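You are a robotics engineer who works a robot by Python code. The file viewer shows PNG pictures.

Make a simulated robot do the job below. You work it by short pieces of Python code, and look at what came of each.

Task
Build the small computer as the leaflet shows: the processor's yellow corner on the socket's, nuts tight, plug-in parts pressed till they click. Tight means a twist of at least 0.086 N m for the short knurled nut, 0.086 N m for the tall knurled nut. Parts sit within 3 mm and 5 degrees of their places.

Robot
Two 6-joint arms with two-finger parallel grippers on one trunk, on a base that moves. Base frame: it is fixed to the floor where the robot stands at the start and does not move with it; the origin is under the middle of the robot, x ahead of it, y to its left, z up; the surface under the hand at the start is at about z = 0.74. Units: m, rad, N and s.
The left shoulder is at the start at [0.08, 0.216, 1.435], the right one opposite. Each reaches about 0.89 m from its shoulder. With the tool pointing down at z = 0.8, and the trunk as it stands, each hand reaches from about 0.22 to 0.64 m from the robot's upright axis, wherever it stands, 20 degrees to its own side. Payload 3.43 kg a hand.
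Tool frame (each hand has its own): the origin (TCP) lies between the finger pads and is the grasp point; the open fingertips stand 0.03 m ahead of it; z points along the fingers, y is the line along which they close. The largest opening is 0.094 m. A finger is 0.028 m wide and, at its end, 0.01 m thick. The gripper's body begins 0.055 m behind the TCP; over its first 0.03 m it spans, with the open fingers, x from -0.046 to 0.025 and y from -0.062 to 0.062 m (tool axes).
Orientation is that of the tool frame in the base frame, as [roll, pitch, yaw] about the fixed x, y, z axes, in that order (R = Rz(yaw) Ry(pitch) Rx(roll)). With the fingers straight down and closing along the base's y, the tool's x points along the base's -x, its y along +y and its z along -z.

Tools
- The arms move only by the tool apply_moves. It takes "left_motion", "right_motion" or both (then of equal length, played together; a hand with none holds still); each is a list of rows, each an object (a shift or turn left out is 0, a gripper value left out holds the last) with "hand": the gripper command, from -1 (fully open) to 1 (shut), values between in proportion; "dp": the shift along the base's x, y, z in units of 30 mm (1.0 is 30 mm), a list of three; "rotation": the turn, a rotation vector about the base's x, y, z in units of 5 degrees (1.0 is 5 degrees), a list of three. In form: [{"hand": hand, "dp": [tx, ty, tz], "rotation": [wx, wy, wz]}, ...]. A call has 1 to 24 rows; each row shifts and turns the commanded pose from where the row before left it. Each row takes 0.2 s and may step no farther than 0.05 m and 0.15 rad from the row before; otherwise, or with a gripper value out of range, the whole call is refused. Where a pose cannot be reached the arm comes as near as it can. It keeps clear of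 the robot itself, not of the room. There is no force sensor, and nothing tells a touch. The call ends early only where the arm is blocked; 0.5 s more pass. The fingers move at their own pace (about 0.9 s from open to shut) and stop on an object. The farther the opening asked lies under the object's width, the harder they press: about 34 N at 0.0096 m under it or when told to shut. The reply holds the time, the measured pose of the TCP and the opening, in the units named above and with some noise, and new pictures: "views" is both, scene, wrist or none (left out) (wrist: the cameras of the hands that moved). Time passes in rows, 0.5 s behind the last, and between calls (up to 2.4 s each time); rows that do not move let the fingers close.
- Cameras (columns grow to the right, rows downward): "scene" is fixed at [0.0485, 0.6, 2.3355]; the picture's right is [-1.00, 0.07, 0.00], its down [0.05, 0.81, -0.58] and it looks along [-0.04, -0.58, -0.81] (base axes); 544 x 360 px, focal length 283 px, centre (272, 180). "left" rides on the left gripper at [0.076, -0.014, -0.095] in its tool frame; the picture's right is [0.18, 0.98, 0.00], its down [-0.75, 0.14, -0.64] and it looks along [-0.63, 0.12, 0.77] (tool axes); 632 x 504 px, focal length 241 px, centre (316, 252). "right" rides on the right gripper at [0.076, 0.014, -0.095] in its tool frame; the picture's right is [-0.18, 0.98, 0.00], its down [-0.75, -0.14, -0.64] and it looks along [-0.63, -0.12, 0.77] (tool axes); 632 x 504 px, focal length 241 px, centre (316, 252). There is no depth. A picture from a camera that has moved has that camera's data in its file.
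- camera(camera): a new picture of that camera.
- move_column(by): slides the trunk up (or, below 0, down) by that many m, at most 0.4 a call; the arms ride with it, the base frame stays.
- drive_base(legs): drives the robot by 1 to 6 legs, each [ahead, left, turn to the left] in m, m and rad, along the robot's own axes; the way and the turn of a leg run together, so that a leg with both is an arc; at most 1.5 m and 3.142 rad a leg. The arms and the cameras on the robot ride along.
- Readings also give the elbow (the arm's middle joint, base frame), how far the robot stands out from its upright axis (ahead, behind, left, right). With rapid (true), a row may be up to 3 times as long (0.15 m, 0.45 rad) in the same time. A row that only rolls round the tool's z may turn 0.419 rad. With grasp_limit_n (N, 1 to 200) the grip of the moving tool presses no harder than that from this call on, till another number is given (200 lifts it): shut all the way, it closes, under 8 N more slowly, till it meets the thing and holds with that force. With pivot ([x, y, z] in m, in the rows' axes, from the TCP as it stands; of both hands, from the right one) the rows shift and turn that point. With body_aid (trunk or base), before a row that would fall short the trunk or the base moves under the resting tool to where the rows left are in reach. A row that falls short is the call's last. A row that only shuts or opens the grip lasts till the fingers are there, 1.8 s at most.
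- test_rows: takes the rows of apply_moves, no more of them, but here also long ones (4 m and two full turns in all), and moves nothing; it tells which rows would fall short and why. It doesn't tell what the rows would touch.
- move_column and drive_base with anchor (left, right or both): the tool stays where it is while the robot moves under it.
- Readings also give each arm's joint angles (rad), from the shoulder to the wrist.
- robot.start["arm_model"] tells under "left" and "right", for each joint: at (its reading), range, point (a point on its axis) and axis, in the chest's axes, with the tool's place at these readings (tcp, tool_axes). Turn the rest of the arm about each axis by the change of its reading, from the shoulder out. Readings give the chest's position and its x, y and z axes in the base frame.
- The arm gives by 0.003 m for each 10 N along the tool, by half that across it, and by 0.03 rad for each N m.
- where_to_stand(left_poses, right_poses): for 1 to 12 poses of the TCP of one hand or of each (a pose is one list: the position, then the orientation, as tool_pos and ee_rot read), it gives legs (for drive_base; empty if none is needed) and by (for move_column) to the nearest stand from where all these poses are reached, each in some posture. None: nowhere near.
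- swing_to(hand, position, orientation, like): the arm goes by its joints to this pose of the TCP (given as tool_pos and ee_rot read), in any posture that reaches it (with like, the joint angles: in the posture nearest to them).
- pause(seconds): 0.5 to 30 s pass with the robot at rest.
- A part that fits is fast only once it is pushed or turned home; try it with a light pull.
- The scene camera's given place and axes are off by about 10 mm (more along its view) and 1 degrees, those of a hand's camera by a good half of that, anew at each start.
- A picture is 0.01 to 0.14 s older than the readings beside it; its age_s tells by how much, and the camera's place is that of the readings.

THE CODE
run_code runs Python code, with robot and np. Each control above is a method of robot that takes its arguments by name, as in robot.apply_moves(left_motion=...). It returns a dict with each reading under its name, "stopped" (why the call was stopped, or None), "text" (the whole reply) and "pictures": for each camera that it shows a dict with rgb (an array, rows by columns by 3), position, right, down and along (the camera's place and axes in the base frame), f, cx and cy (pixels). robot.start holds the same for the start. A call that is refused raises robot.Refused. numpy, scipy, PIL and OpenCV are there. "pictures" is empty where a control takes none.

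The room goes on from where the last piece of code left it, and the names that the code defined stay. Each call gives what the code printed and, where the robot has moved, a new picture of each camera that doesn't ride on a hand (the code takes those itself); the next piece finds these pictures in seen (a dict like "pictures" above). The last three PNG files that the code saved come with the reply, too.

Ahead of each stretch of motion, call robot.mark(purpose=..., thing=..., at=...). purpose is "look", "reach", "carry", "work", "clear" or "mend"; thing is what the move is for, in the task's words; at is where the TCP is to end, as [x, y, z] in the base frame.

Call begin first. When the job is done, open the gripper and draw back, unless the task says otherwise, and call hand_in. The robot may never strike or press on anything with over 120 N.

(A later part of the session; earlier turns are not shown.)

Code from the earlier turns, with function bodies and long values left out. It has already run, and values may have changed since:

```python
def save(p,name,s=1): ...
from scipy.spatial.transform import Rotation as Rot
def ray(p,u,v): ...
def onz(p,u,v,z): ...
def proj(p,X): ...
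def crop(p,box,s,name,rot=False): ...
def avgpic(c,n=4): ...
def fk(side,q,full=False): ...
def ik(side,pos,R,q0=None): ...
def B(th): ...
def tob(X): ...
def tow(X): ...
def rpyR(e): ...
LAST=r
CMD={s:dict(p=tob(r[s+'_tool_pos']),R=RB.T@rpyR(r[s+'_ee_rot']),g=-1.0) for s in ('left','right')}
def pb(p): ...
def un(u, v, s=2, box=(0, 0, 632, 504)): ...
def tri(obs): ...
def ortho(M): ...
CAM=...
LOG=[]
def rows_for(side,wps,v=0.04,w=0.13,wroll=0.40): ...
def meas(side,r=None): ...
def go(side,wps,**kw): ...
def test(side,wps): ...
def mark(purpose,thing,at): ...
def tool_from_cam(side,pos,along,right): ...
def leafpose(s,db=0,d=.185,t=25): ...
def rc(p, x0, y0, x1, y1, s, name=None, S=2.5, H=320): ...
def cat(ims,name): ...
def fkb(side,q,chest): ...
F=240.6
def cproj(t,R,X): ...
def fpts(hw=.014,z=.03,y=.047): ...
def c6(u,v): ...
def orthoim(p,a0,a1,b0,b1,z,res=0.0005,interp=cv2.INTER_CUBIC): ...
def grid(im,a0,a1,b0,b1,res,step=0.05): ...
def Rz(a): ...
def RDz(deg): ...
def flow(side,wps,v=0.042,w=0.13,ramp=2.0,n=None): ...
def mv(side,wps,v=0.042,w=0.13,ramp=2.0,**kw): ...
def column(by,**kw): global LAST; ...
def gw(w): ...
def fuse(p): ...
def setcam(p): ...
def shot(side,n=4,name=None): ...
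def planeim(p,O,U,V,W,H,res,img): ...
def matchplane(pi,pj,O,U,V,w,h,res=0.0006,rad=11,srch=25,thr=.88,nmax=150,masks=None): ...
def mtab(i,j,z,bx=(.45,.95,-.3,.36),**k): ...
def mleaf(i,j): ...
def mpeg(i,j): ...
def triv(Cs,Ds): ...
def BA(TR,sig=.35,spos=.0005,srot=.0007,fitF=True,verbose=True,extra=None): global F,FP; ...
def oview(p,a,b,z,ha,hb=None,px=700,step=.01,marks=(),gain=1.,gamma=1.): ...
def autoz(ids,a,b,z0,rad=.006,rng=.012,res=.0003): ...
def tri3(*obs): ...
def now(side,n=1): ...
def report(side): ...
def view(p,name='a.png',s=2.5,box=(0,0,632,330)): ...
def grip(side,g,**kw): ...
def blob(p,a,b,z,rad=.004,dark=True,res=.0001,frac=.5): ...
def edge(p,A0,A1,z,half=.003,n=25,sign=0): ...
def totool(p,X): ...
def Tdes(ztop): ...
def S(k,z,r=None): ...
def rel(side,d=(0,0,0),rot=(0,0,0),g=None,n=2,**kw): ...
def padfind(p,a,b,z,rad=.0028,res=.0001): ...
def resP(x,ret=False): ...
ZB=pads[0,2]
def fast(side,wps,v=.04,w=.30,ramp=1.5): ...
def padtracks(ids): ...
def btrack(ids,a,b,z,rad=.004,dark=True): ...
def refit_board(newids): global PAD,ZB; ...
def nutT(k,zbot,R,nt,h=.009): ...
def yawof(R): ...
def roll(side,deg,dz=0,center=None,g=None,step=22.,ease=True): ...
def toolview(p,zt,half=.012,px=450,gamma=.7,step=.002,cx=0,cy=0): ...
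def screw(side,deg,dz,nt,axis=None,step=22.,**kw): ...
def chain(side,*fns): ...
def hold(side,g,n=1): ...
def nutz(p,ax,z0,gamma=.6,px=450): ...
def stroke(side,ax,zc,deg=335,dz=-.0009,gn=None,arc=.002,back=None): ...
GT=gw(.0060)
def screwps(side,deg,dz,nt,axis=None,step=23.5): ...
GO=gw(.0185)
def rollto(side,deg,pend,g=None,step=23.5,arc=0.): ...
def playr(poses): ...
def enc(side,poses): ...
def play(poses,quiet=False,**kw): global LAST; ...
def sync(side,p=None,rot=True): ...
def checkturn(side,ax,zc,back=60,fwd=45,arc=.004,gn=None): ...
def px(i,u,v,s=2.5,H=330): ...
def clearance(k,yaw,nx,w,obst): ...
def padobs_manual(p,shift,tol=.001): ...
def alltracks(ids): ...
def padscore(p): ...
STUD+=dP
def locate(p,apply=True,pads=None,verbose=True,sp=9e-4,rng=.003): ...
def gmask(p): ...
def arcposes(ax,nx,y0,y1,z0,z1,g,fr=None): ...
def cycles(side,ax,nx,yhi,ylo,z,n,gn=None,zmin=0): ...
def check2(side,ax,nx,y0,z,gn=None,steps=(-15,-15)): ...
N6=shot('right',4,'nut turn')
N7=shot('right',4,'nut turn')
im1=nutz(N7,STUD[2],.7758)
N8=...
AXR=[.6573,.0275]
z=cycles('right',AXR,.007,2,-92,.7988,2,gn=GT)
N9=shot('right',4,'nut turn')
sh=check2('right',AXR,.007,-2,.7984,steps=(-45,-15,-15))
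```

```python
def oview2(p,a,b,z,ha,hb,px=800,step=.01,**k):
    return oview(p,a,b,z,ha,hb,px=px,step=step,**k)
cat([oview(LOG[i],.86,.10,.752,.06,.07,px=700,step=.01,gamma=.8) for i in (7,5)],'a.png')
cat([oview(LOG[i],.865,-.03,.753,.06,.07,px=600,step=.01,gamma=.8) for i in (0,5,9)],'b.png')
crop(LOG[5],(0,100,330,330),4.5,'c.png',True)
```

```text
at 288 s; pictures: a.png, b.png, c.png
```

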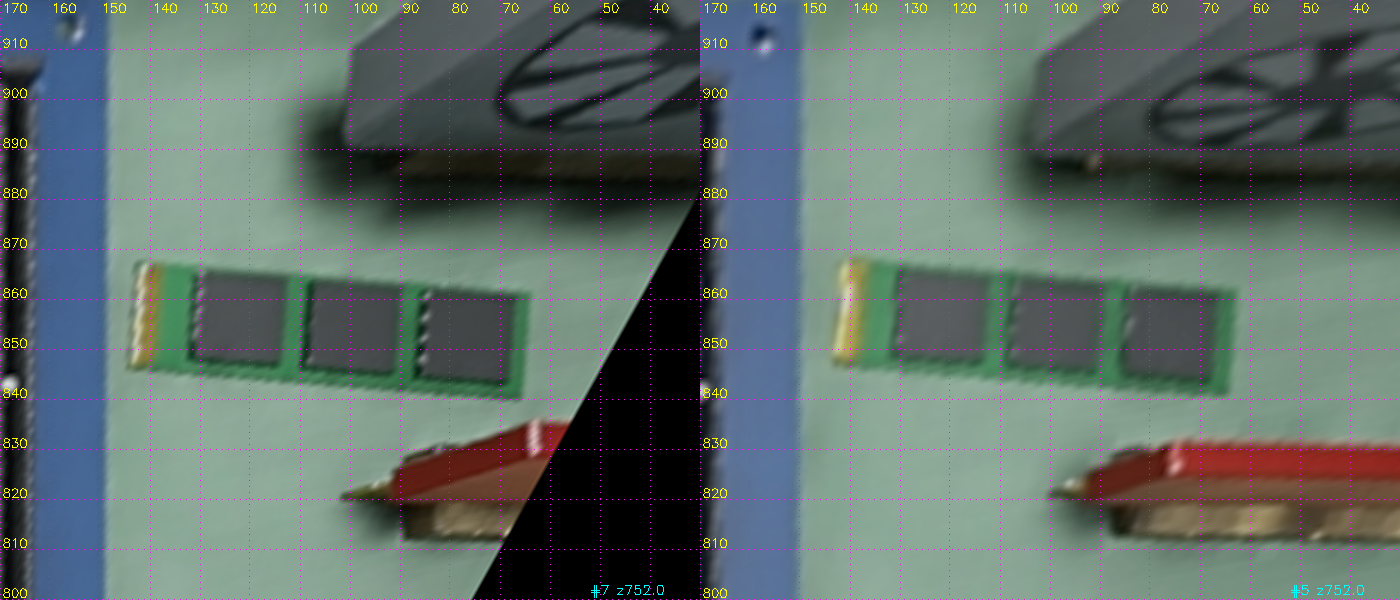

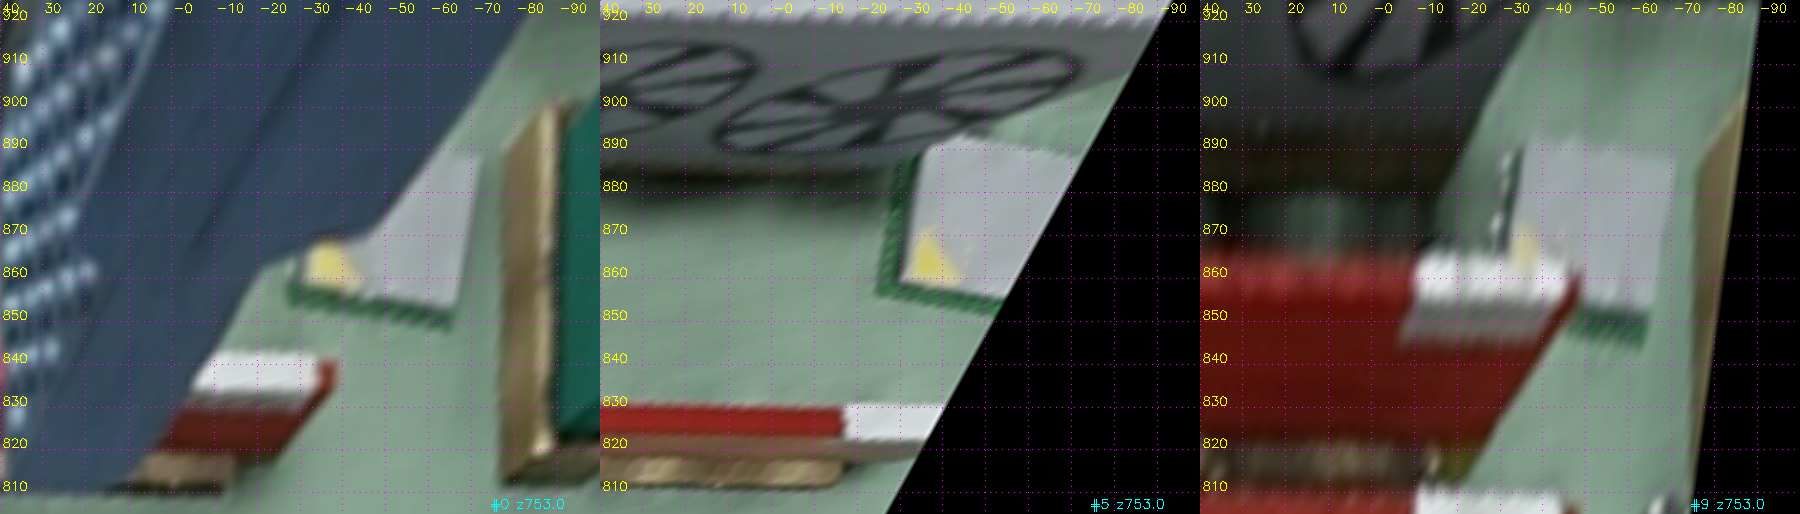

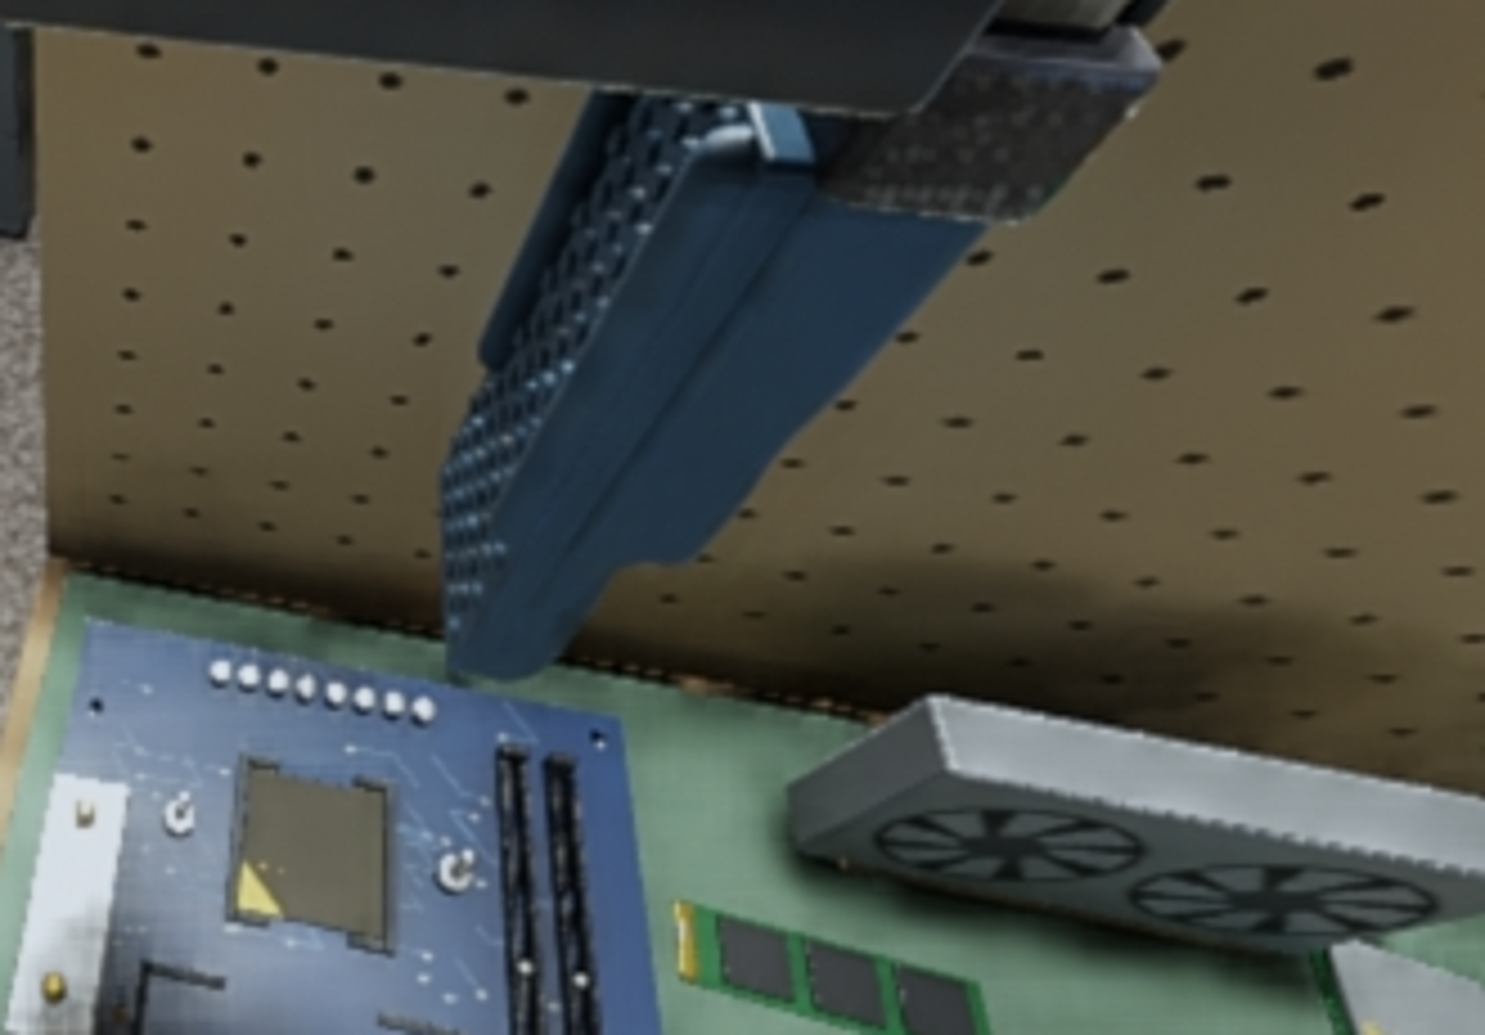

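```python
def c45(u,v): return (LOG[5],330-u/4.5,330-v/4.5)
print('gpu top front left',tri([c45(948,772),px(7,1535,290),px(0,732,283,2,400)]))
print('gpu top back left',tri([c45(931,697),px(7,1505,238),px(0,735,264,2,400)]))
print('gpu bottom front left',tri([c45(800,852),px(7,1355,385),px(0,722,338,2,400)]))
print('gpu bottom back left',tri([c45(789,790),px(7,1342,338)]))
for i in (7,11,5): print(i,autoz([i,0] if i!=0 else [7,0],.854,.11,.752,.012,.005))
print(autoz([7,5],.855,.122,.752,.01,.005),autoz([11,5],.857,.139,.751,.008,.005),autoz([11,7],.857,.139,.751,.008,.005))
cat([oview(LOG[i],.857,.127,.751,.02,.022,px=600,step=.005,gamma=.8) for i in (12,11,7)],'a.png')
cat([oview(LOG[i],.556,.115,ZB+.003,.02,.056,px=900,step=.005,gamma=.8) for i in (40,17)],'b.png')
cat([oview(LOG[i],.556,.115,ZB+.003,.02,.056,px=900,step=.005,gamma=.8) for i in (47,59)],'c.png')
```

```text
gpu top front left (array([0.8833, 0.1098, 0.8313]), [array([ 0. , -0.3]), array([ 0.3, -0. ]), array([-0.1,  0.2])])
gpu top back left (array([0.9014, 0.1092, 0.8328]), [array([ 0.2, -0.3]), array([-0.1,  0.7]), array([-0.1, -0.1])])
gpu bottom front left (array([0.8861, 0.107 , 0.7583]), [array([ 0.4, -0.1]), array([-0.1, -0.7]), array([-0.3,  0.5])])
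gpu bottom back left (array([0.9017, 0.11  , 0.7653]), [array([0.4, 0.4]), array([-0.6, -0.5])])
7 (array([0.855 , 0.1082, 0.7498]), np.float64(0.704))
11 (array([0.8561, 0.1057, 0.7484]), np.float64(0.428))
5 (array([0.8548, 0.1085, 0.7492]), np.float64(0.75))
(array([0.8563, 0.1197, 0.749 ]), np.float64(0.814)) (array([0.859 , 0.1356, 0.7476]), np.float64(0.821)) (array([0.8589, 0.1358, 0.7478]), np.float64(0.926))
at 288 s; pictures: a.png, b.png, c.png
```

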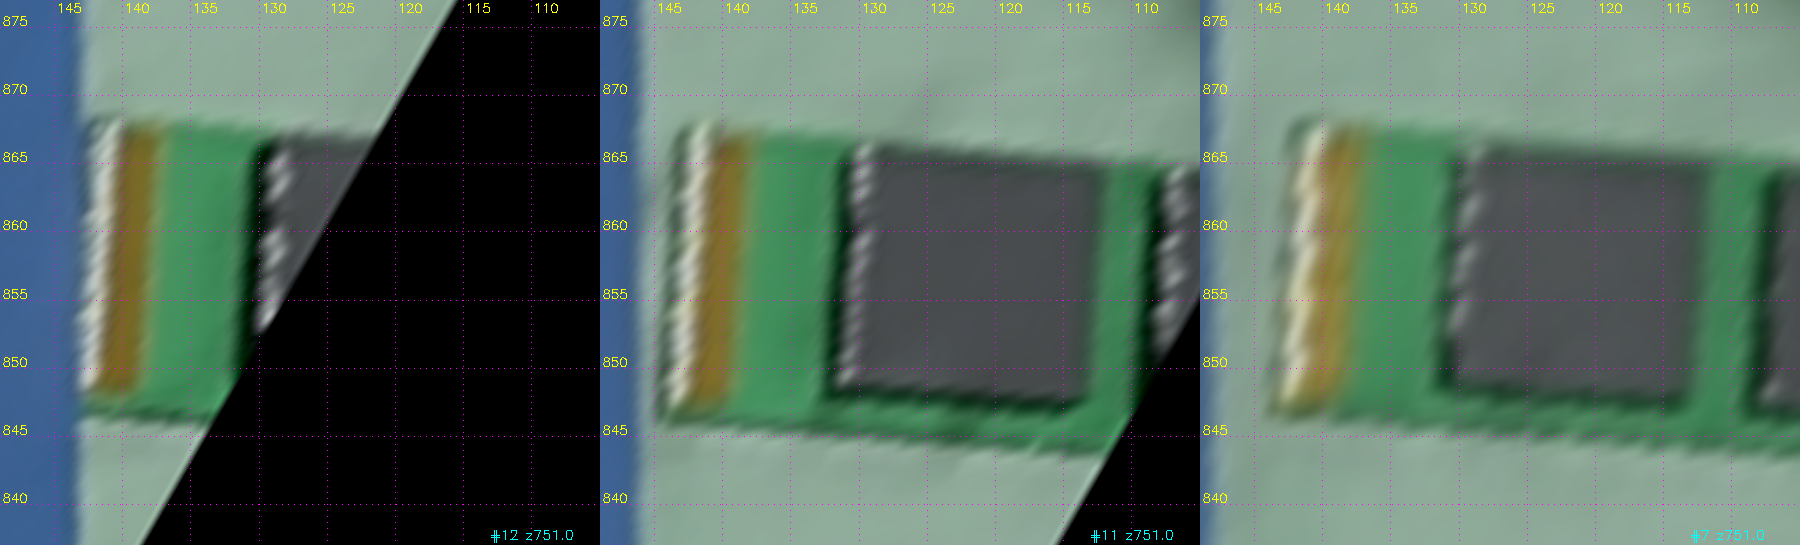

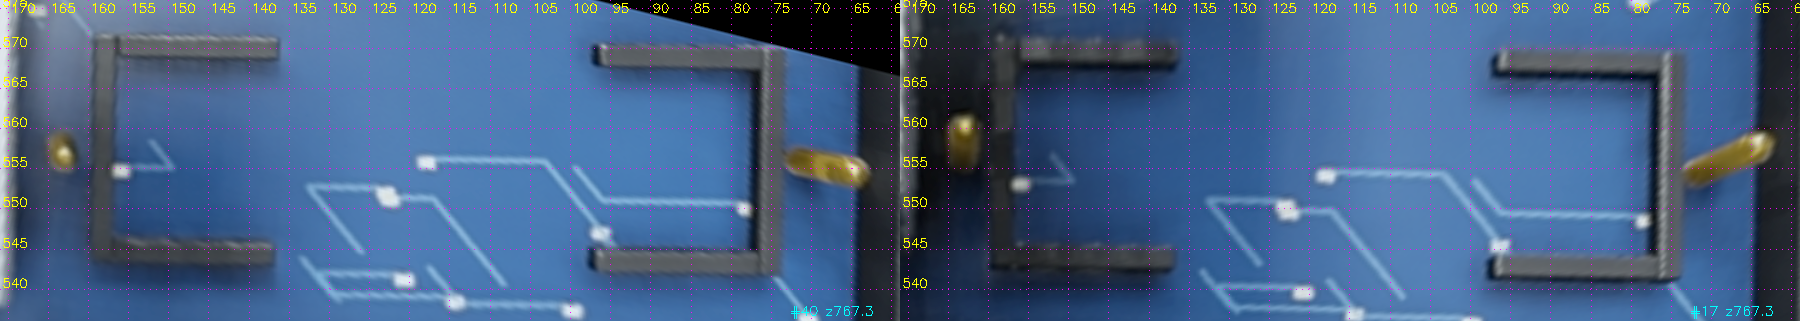

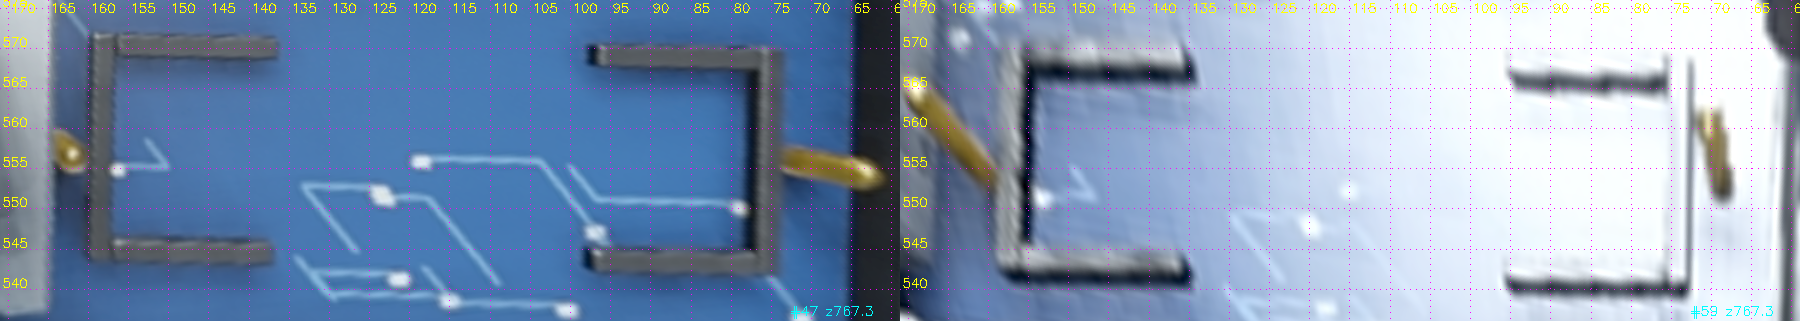

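```python
mark('clear','short knurled nut',[.659,.021,.85])
grip('right',GO)
sync('left',rot=True)
wr=[dict(p=[.660,.021,.835],v=.02),dict(p=[.68,.015,.862],R=RDz(-60)),dict(p=[.78,-.02,.92],R=RDz(20),g=gw(.046)),dict(p=[.866,-.046,.965],R=RDz(82))]
wl=[dict(p=[.81,.19,.93],g=gw(.027)),dict(p=[.853,.112,.965],R=RDz(-94.3))]
test('right',wr); test('left',wl)
mark('reach','the storage stick and the processor',[.8545,.109,.779])
pr=flow('right',wr,w=.2,ramp=1.5); pl=flow('left',wl,ramp=2,n=len(pr))
play({'left':pl,'right':pr},rapid=True)
A1=shot('left',4,'hi m2'); B1=shot('right',4,'hi cpu')
column(-0.10)
A2=shot('left',6,'over m2'); B2=shot('right',6,'over cpu')
view(A2); view(B2,'b.png')
```

```text
right t 288.6 cmd [0.6589 0.0208 0.7983] is-cmd mm [0.2 0.6 1.3] rot err deg [ 0.22 -0.   -0.17] w 0.0189 q [-0.417, 0.271, 0.0, 1.489, 0.003, -1.758, 1.792] chest z 1.3212
every row is in reach
every row is in reach
left t 292.4 cmd [0.853  0.112  0.9649] is-cmd mm [-0.5 -0.3  1.1] rot err deg [-0.4   0.32 -0.05] w 0.0272 q [-0.258, 0.934, 0.0, 0.867, 0.009, -1.805, -1.415] chest z 1.3212
right t 292.4 cmd [ 0.8661 -0.0461  0.9651] is-cmd mm [-0.8 -1.1  1.9] rot err deg [ 0.09  0.34 -0.05] w 0.0457 q [-0.175, 0.922, 0.0, 0.894, 0.002, -1.82, -1.227] chest z 1.3212
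shot 79 left hi m2
shot 80 right hi cpu
left t 294.1 cmd [0.853  0.112  0.8649] is-cmd mm [ 0.3 -0.4  1.8] rot err deg [-0.41  0.26 -0.02] w 0.0272 q [-0.258, 0.934, 0.0, 0.869, 0.009, -1.805, -1.415] chest z 1.2202
right t 294.1 cmd [ 0.8661 -0.0461  0.8651] is-cmd mm [ 0.1 -0.7  1.3] rot err deg [ 0.06  0.31 -0.31] w 0.0457 q [-0.175, 0.923, 0.0, 0.89, 0.002, -1.817, -1.223] chest z 1.2202
shot 81 left over m2
shot 82 right over cpu
at 294 s; pictures: scene, a.png, b.png
```

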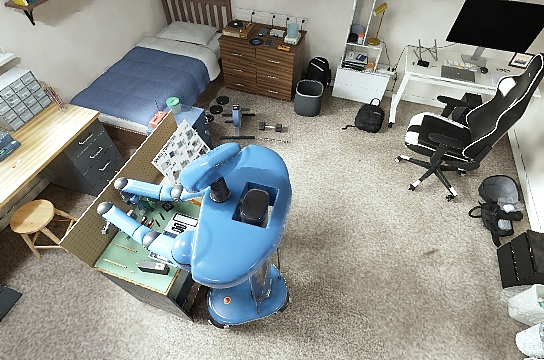

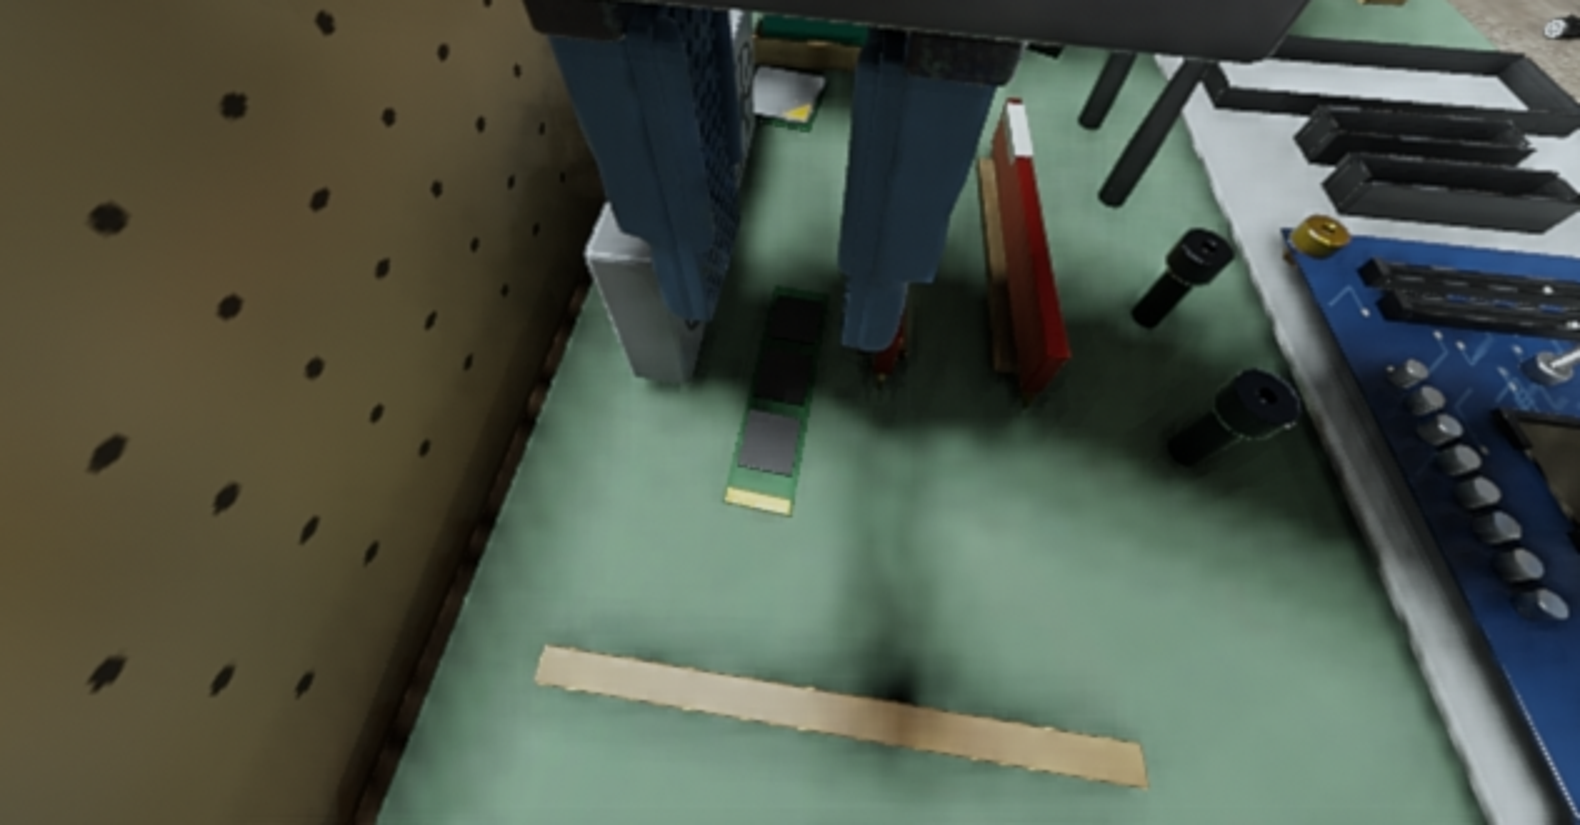

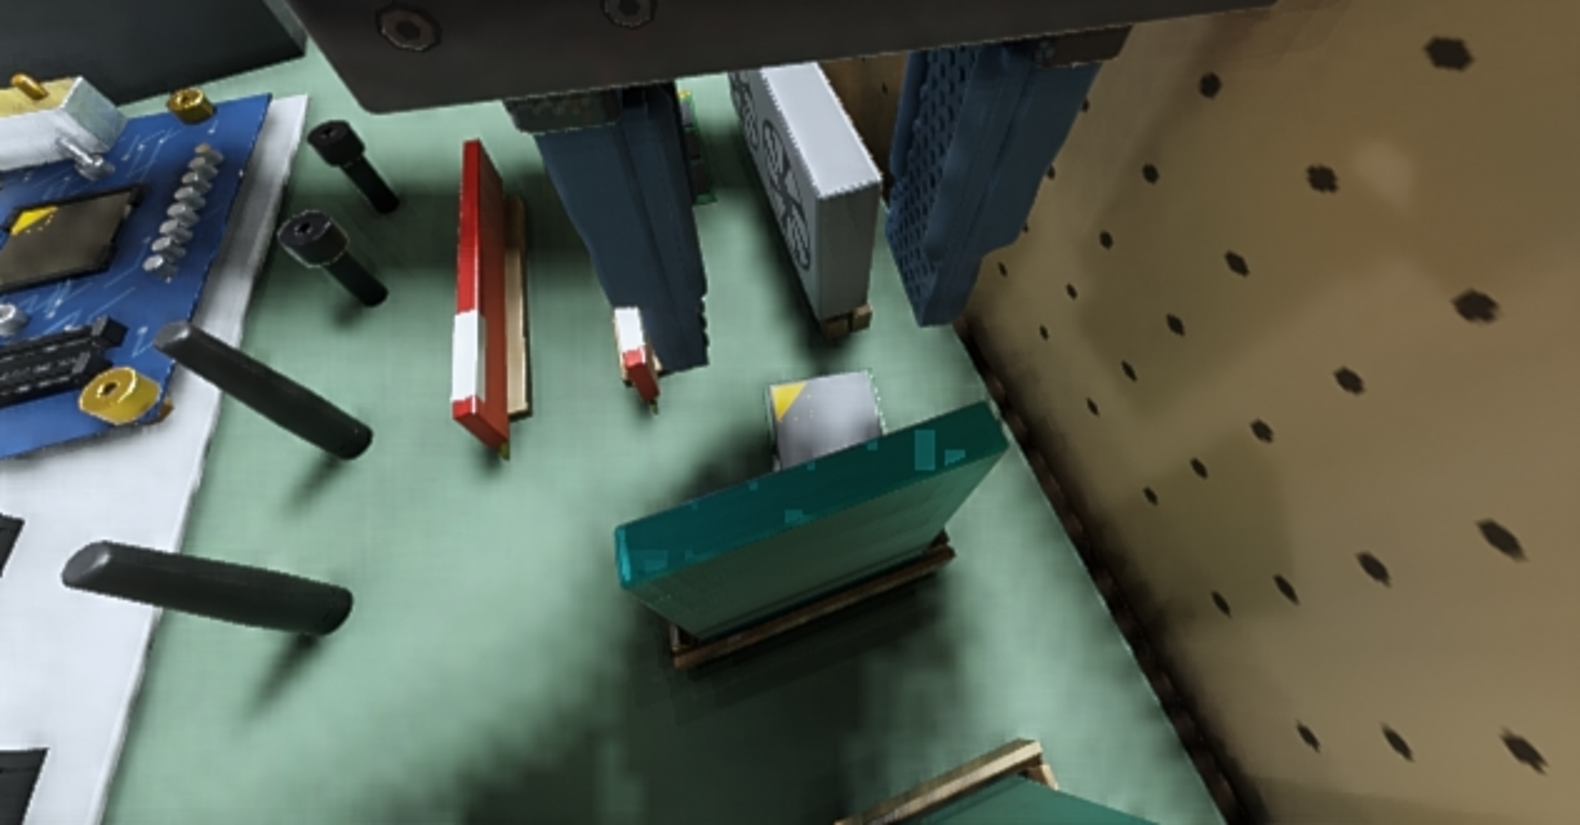

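```python
for p in (A1,A2,B1,B2): locate(p)
cat([oview(LOG[i],.855,.104,.750,.02,.048,px=900,step=.005,gamma=.6) for i in (81,79)],'a.png')
cat([oview(LOG[i],.87,-.046,.753,.028,.028,px=450,step=.005,gamma=.9) for i in (82,80,81,5)],'b.png')
cat([oview(LOG[i],.89,.095,.831,.025,.025,px=450,step=.005,gamma=.8) for i in (81,79,7)]+[oview(LOG[i],.89,-.015,.831,.025,.025,px=450,step=.005,gamma=.8) for i in (82,)],'c.png')
```

```text
locate 79 22 pads; med px 0.18 shift mm [ 0.16  0.35 -0.55] deg [ 0.   -0.01 -0.  ]
locate 81 5 pads; med px 0.12 shift mm [-0.48  0.69 -0.45] deg [ 0.   -0.01 -0.01]
locate 80 24 pads; med px 0.14 shift mm [ 0.23  0.33 -0.68] deg [-0.01 -0.03  0.  ]
locate 82 6 pads; med px 0.21 shift mm [-0.65  0.28  0.01] deg [-0.   -0.01 -0.01]
at 294 s; pictures: a.png, b.png, c.png
```

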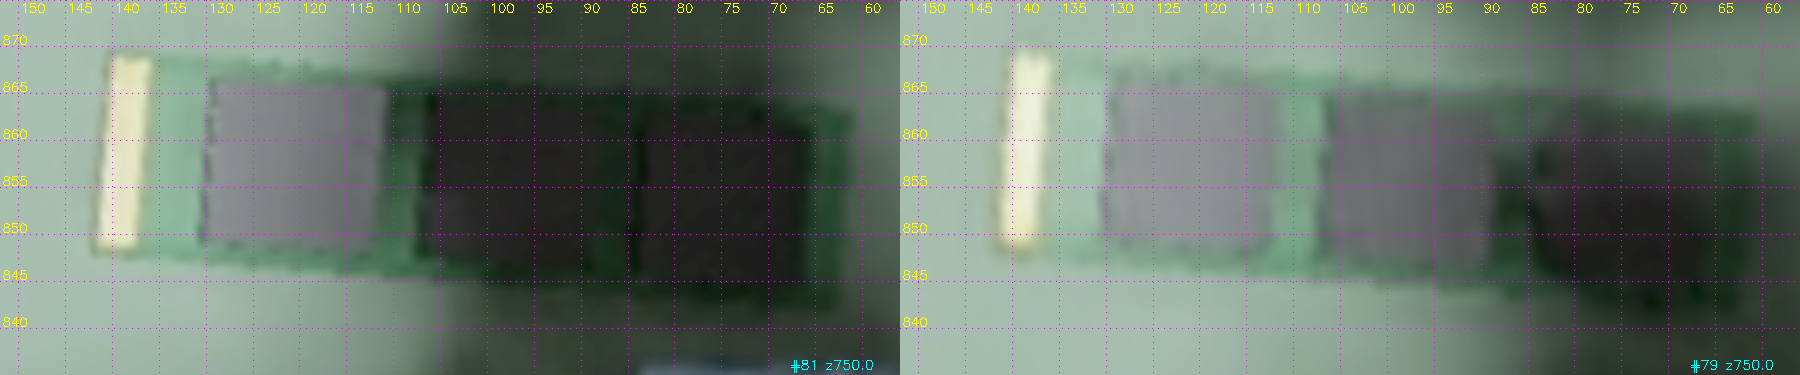

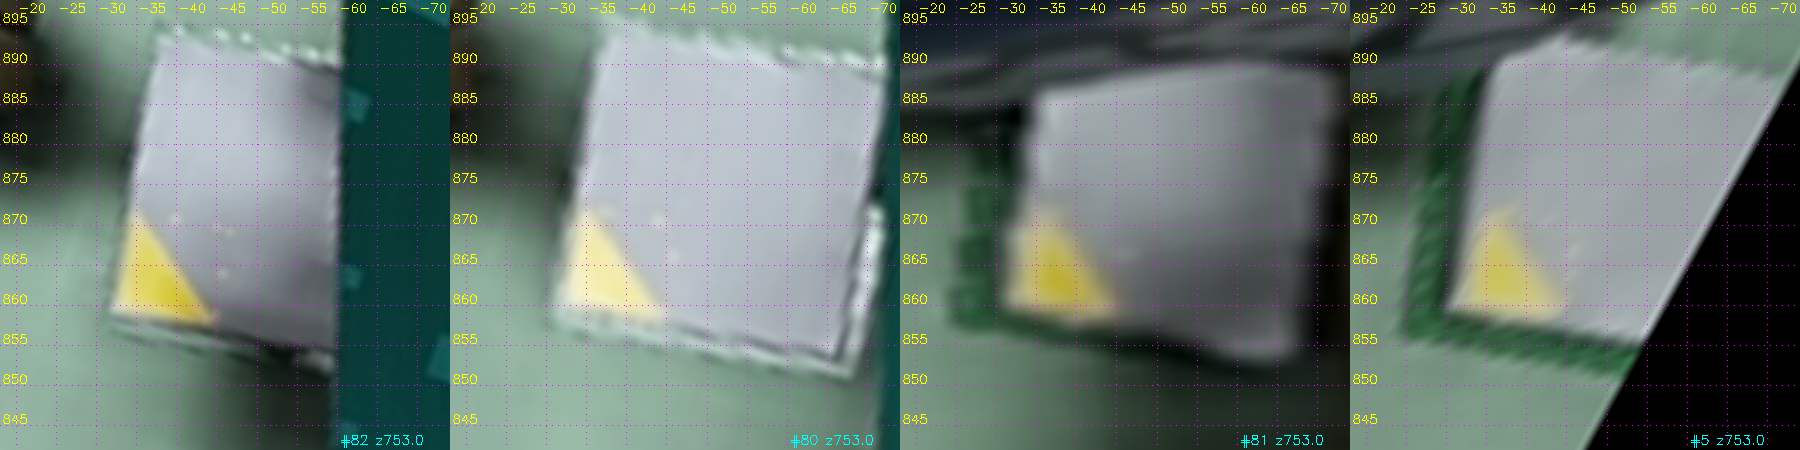

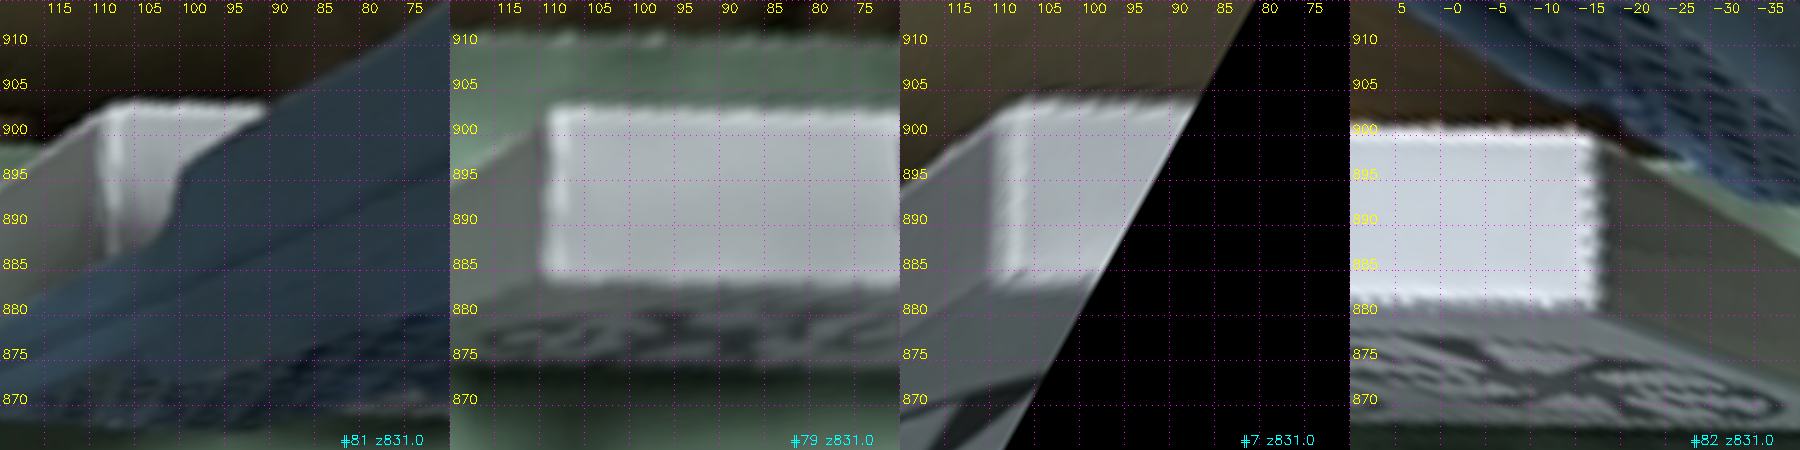

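```python
for uv in [(160,180),(1437,255),(305,397),(1268,497)]:
    u,v=632-uv[0]/2.5,504-uv[1]/2.5; d=CAM['left']['R']@np.array([(u-316)/F,(v-252)/F,1]); t=CAM['left']['t']; print((t+d*(.025-t[0])/d[0]).round(4))
sync('left',A2)
Rm2=Rot.from_rotvec([0,np.radians(-.3),0]).as_matrix()@RDz(-94.3)
print('tool z',Rm2[:,2])
mark('reach','the storage stick',[.8554,.1016,.778])
mv('left',[dict(p=[.8525,.1018,.83],R=Rm2,g=gw(.0255)),dict(p=[.8530,.1018,.7830],v=.014)],v=.025,ramp=1.5)
A3=shot('left',6,'m2 low'); print(A3['T']); view(A3)
oview(A3,.855,.104,.7495,.025,.048,px=1200,step=.005,gamma=.5).save('b.png')
```

```text
[ 0.025   0.0453 -0.0741]
[ 0.025  -0.0459 -0.074 ]
[ 0.025   0.045  -0.0558]
[ 0.025  -0.0464 -0.0559]
tool z [ 0.0052  0.     -1.    ]
STOPPED stopped in row 7 (left hand): the arm was blocked; the commanded pose is now the measured one
time: 296.4
left_tool_pos: [0.8381, -0.2198, 0.8283]
left_ee_rot: [3.061, -0.004, 1.125]
left_gripper_width: 0.0246
left_joint angles: [-0.276, 0.892, 0.0, 0.833, -0.017, -1.646, -1.396]
left_elbow: [0.5648, -0.0269, 1.0204]
right_tool_pos: [0.7884, -0.3611, 0.8673]
right_ee_rot: [3.137, 0.001, -2.091]
right_gripper_width: 0.0457
right_joint angles: [-0.176, 0.923, 0.0, 0.894, 0.002, -1.82, -1.223]
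right_elbow: [0.4774, -0.3079, 1.0306]
left joints allow a turn about the tool's z of: [1.571, -4.363]
trunk travel left (down, up): [-0.553, 0.287]
robot x, y, heading: [0.1699, -0.0234, -0.349]
stands out: [0.749, 0.38, 0.348, 0.349]
chest position: [0.1675, -0.0253, 1.2205]
chest axes: [[0.94, -0.3411, 0.0006], [0.3411, 0.94, 0.0003], [-0.0006, -0.0001, 1.0]]
stopped in row 7 (left hand): the arm was blocked; the commanded pose is now the measured one
shot 83 left m2 low
[0.8608 0.1044 0.8294]
at 296 s; pictures: scene, a.png, b.png
```

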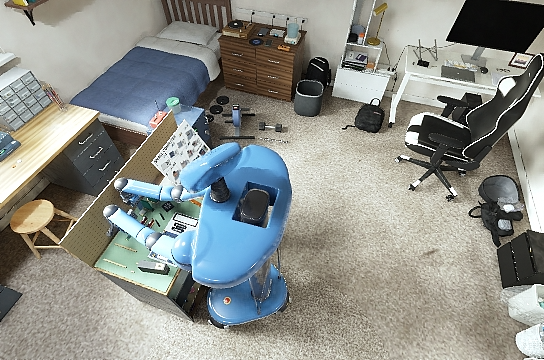

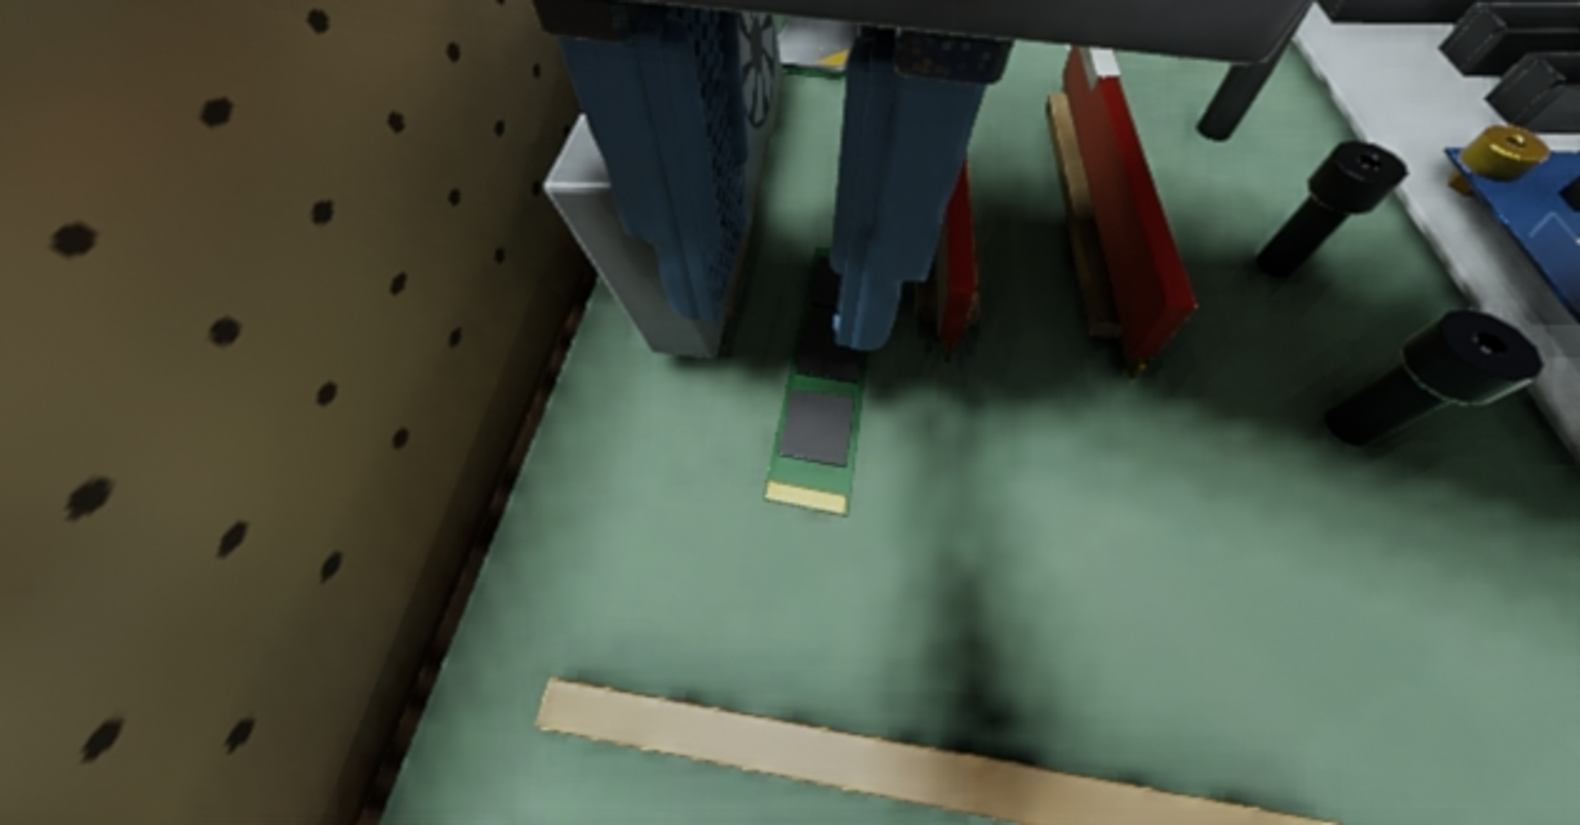

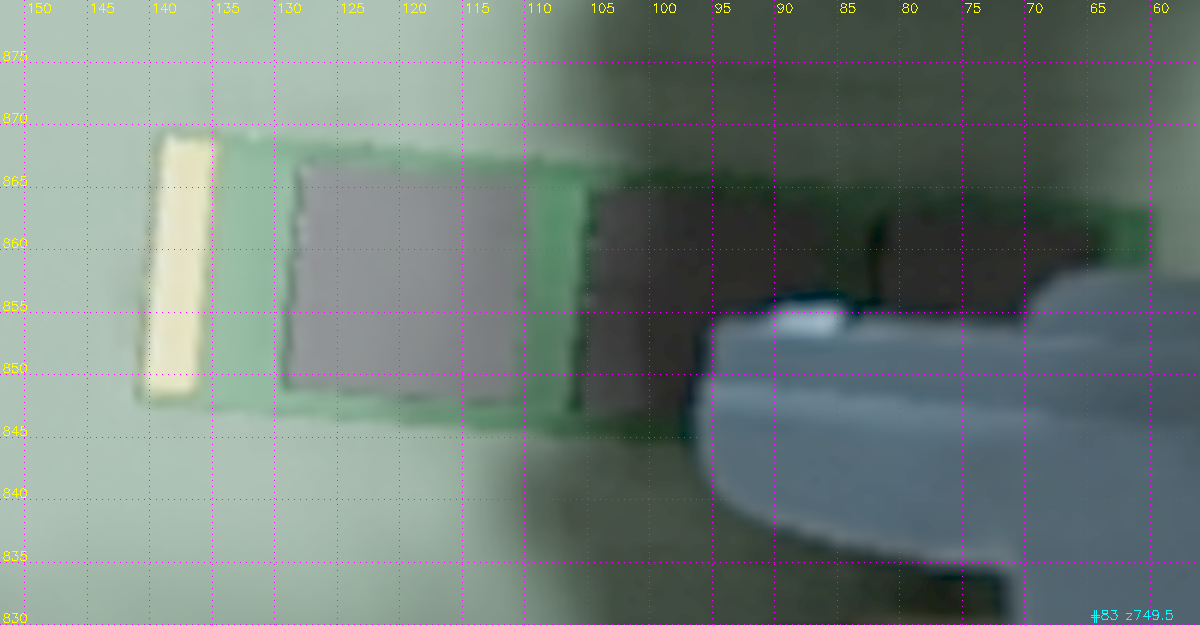

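```python
import inspect
print(LAST['text'])
p=shot('left',4); view(p,'a.png',2,(0,0,632,504))
q=shot('right',4); view(q,'b.png',2,(0,0,632,504))
s=robot.camera(camera='scene')['pictures']['scene']; crop(s,(150,60,450,260),4,'c.png')
print(p['id'],q['id'])
```

```text
time: 296.4
left_tool_pos: [0.8381, -0.2198, 0.8283]
left_ee_rot: [3.061, -0.004, 1.125]
left_gripper_width: 0.0246
left_joint angles: [-0.276, 0.892, 0.0, 0.833, -0.017, -1.646, -1.396]
left_elbow: [0.5648, -0.0269, 1.0204]
right_tool_pos: [0.7884, -0.3611, 0.8673]
right_ee_rot: [3.137, 0.001, -2.091]
right_gripper_width: 0.0457
right_joint angles: [-0.176, 0.923, 0.0, 0.894, 0.002, -1.82, -1.223]
right_elbow: [0.4774, -0.3079, 1.0306]
left joints allow a turn about the tool's z of: [1.571, -4.363]
trunk travel left (down, up): [-0.553, 0.287]
robot x, y, heading: [0.1699, -0.0234, -0.349]
stands out: [0.749, 0.38, 0.348, 0.349]
chest position: [0.1675, -0.0253, 1.2205]
chest axes: [[0.94, -0.3411, 0.0006], [0.3411, 0.94, 0.0003], [-0.0006, -0.0001, 1.0]]
stopped in row 7 (left hand): the arm was blocked; the commanded pose is now the measured one
shot 84 left None
shot 85 right None
84 85
at 296 s; pictures: a.png, b.png, c.png
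```

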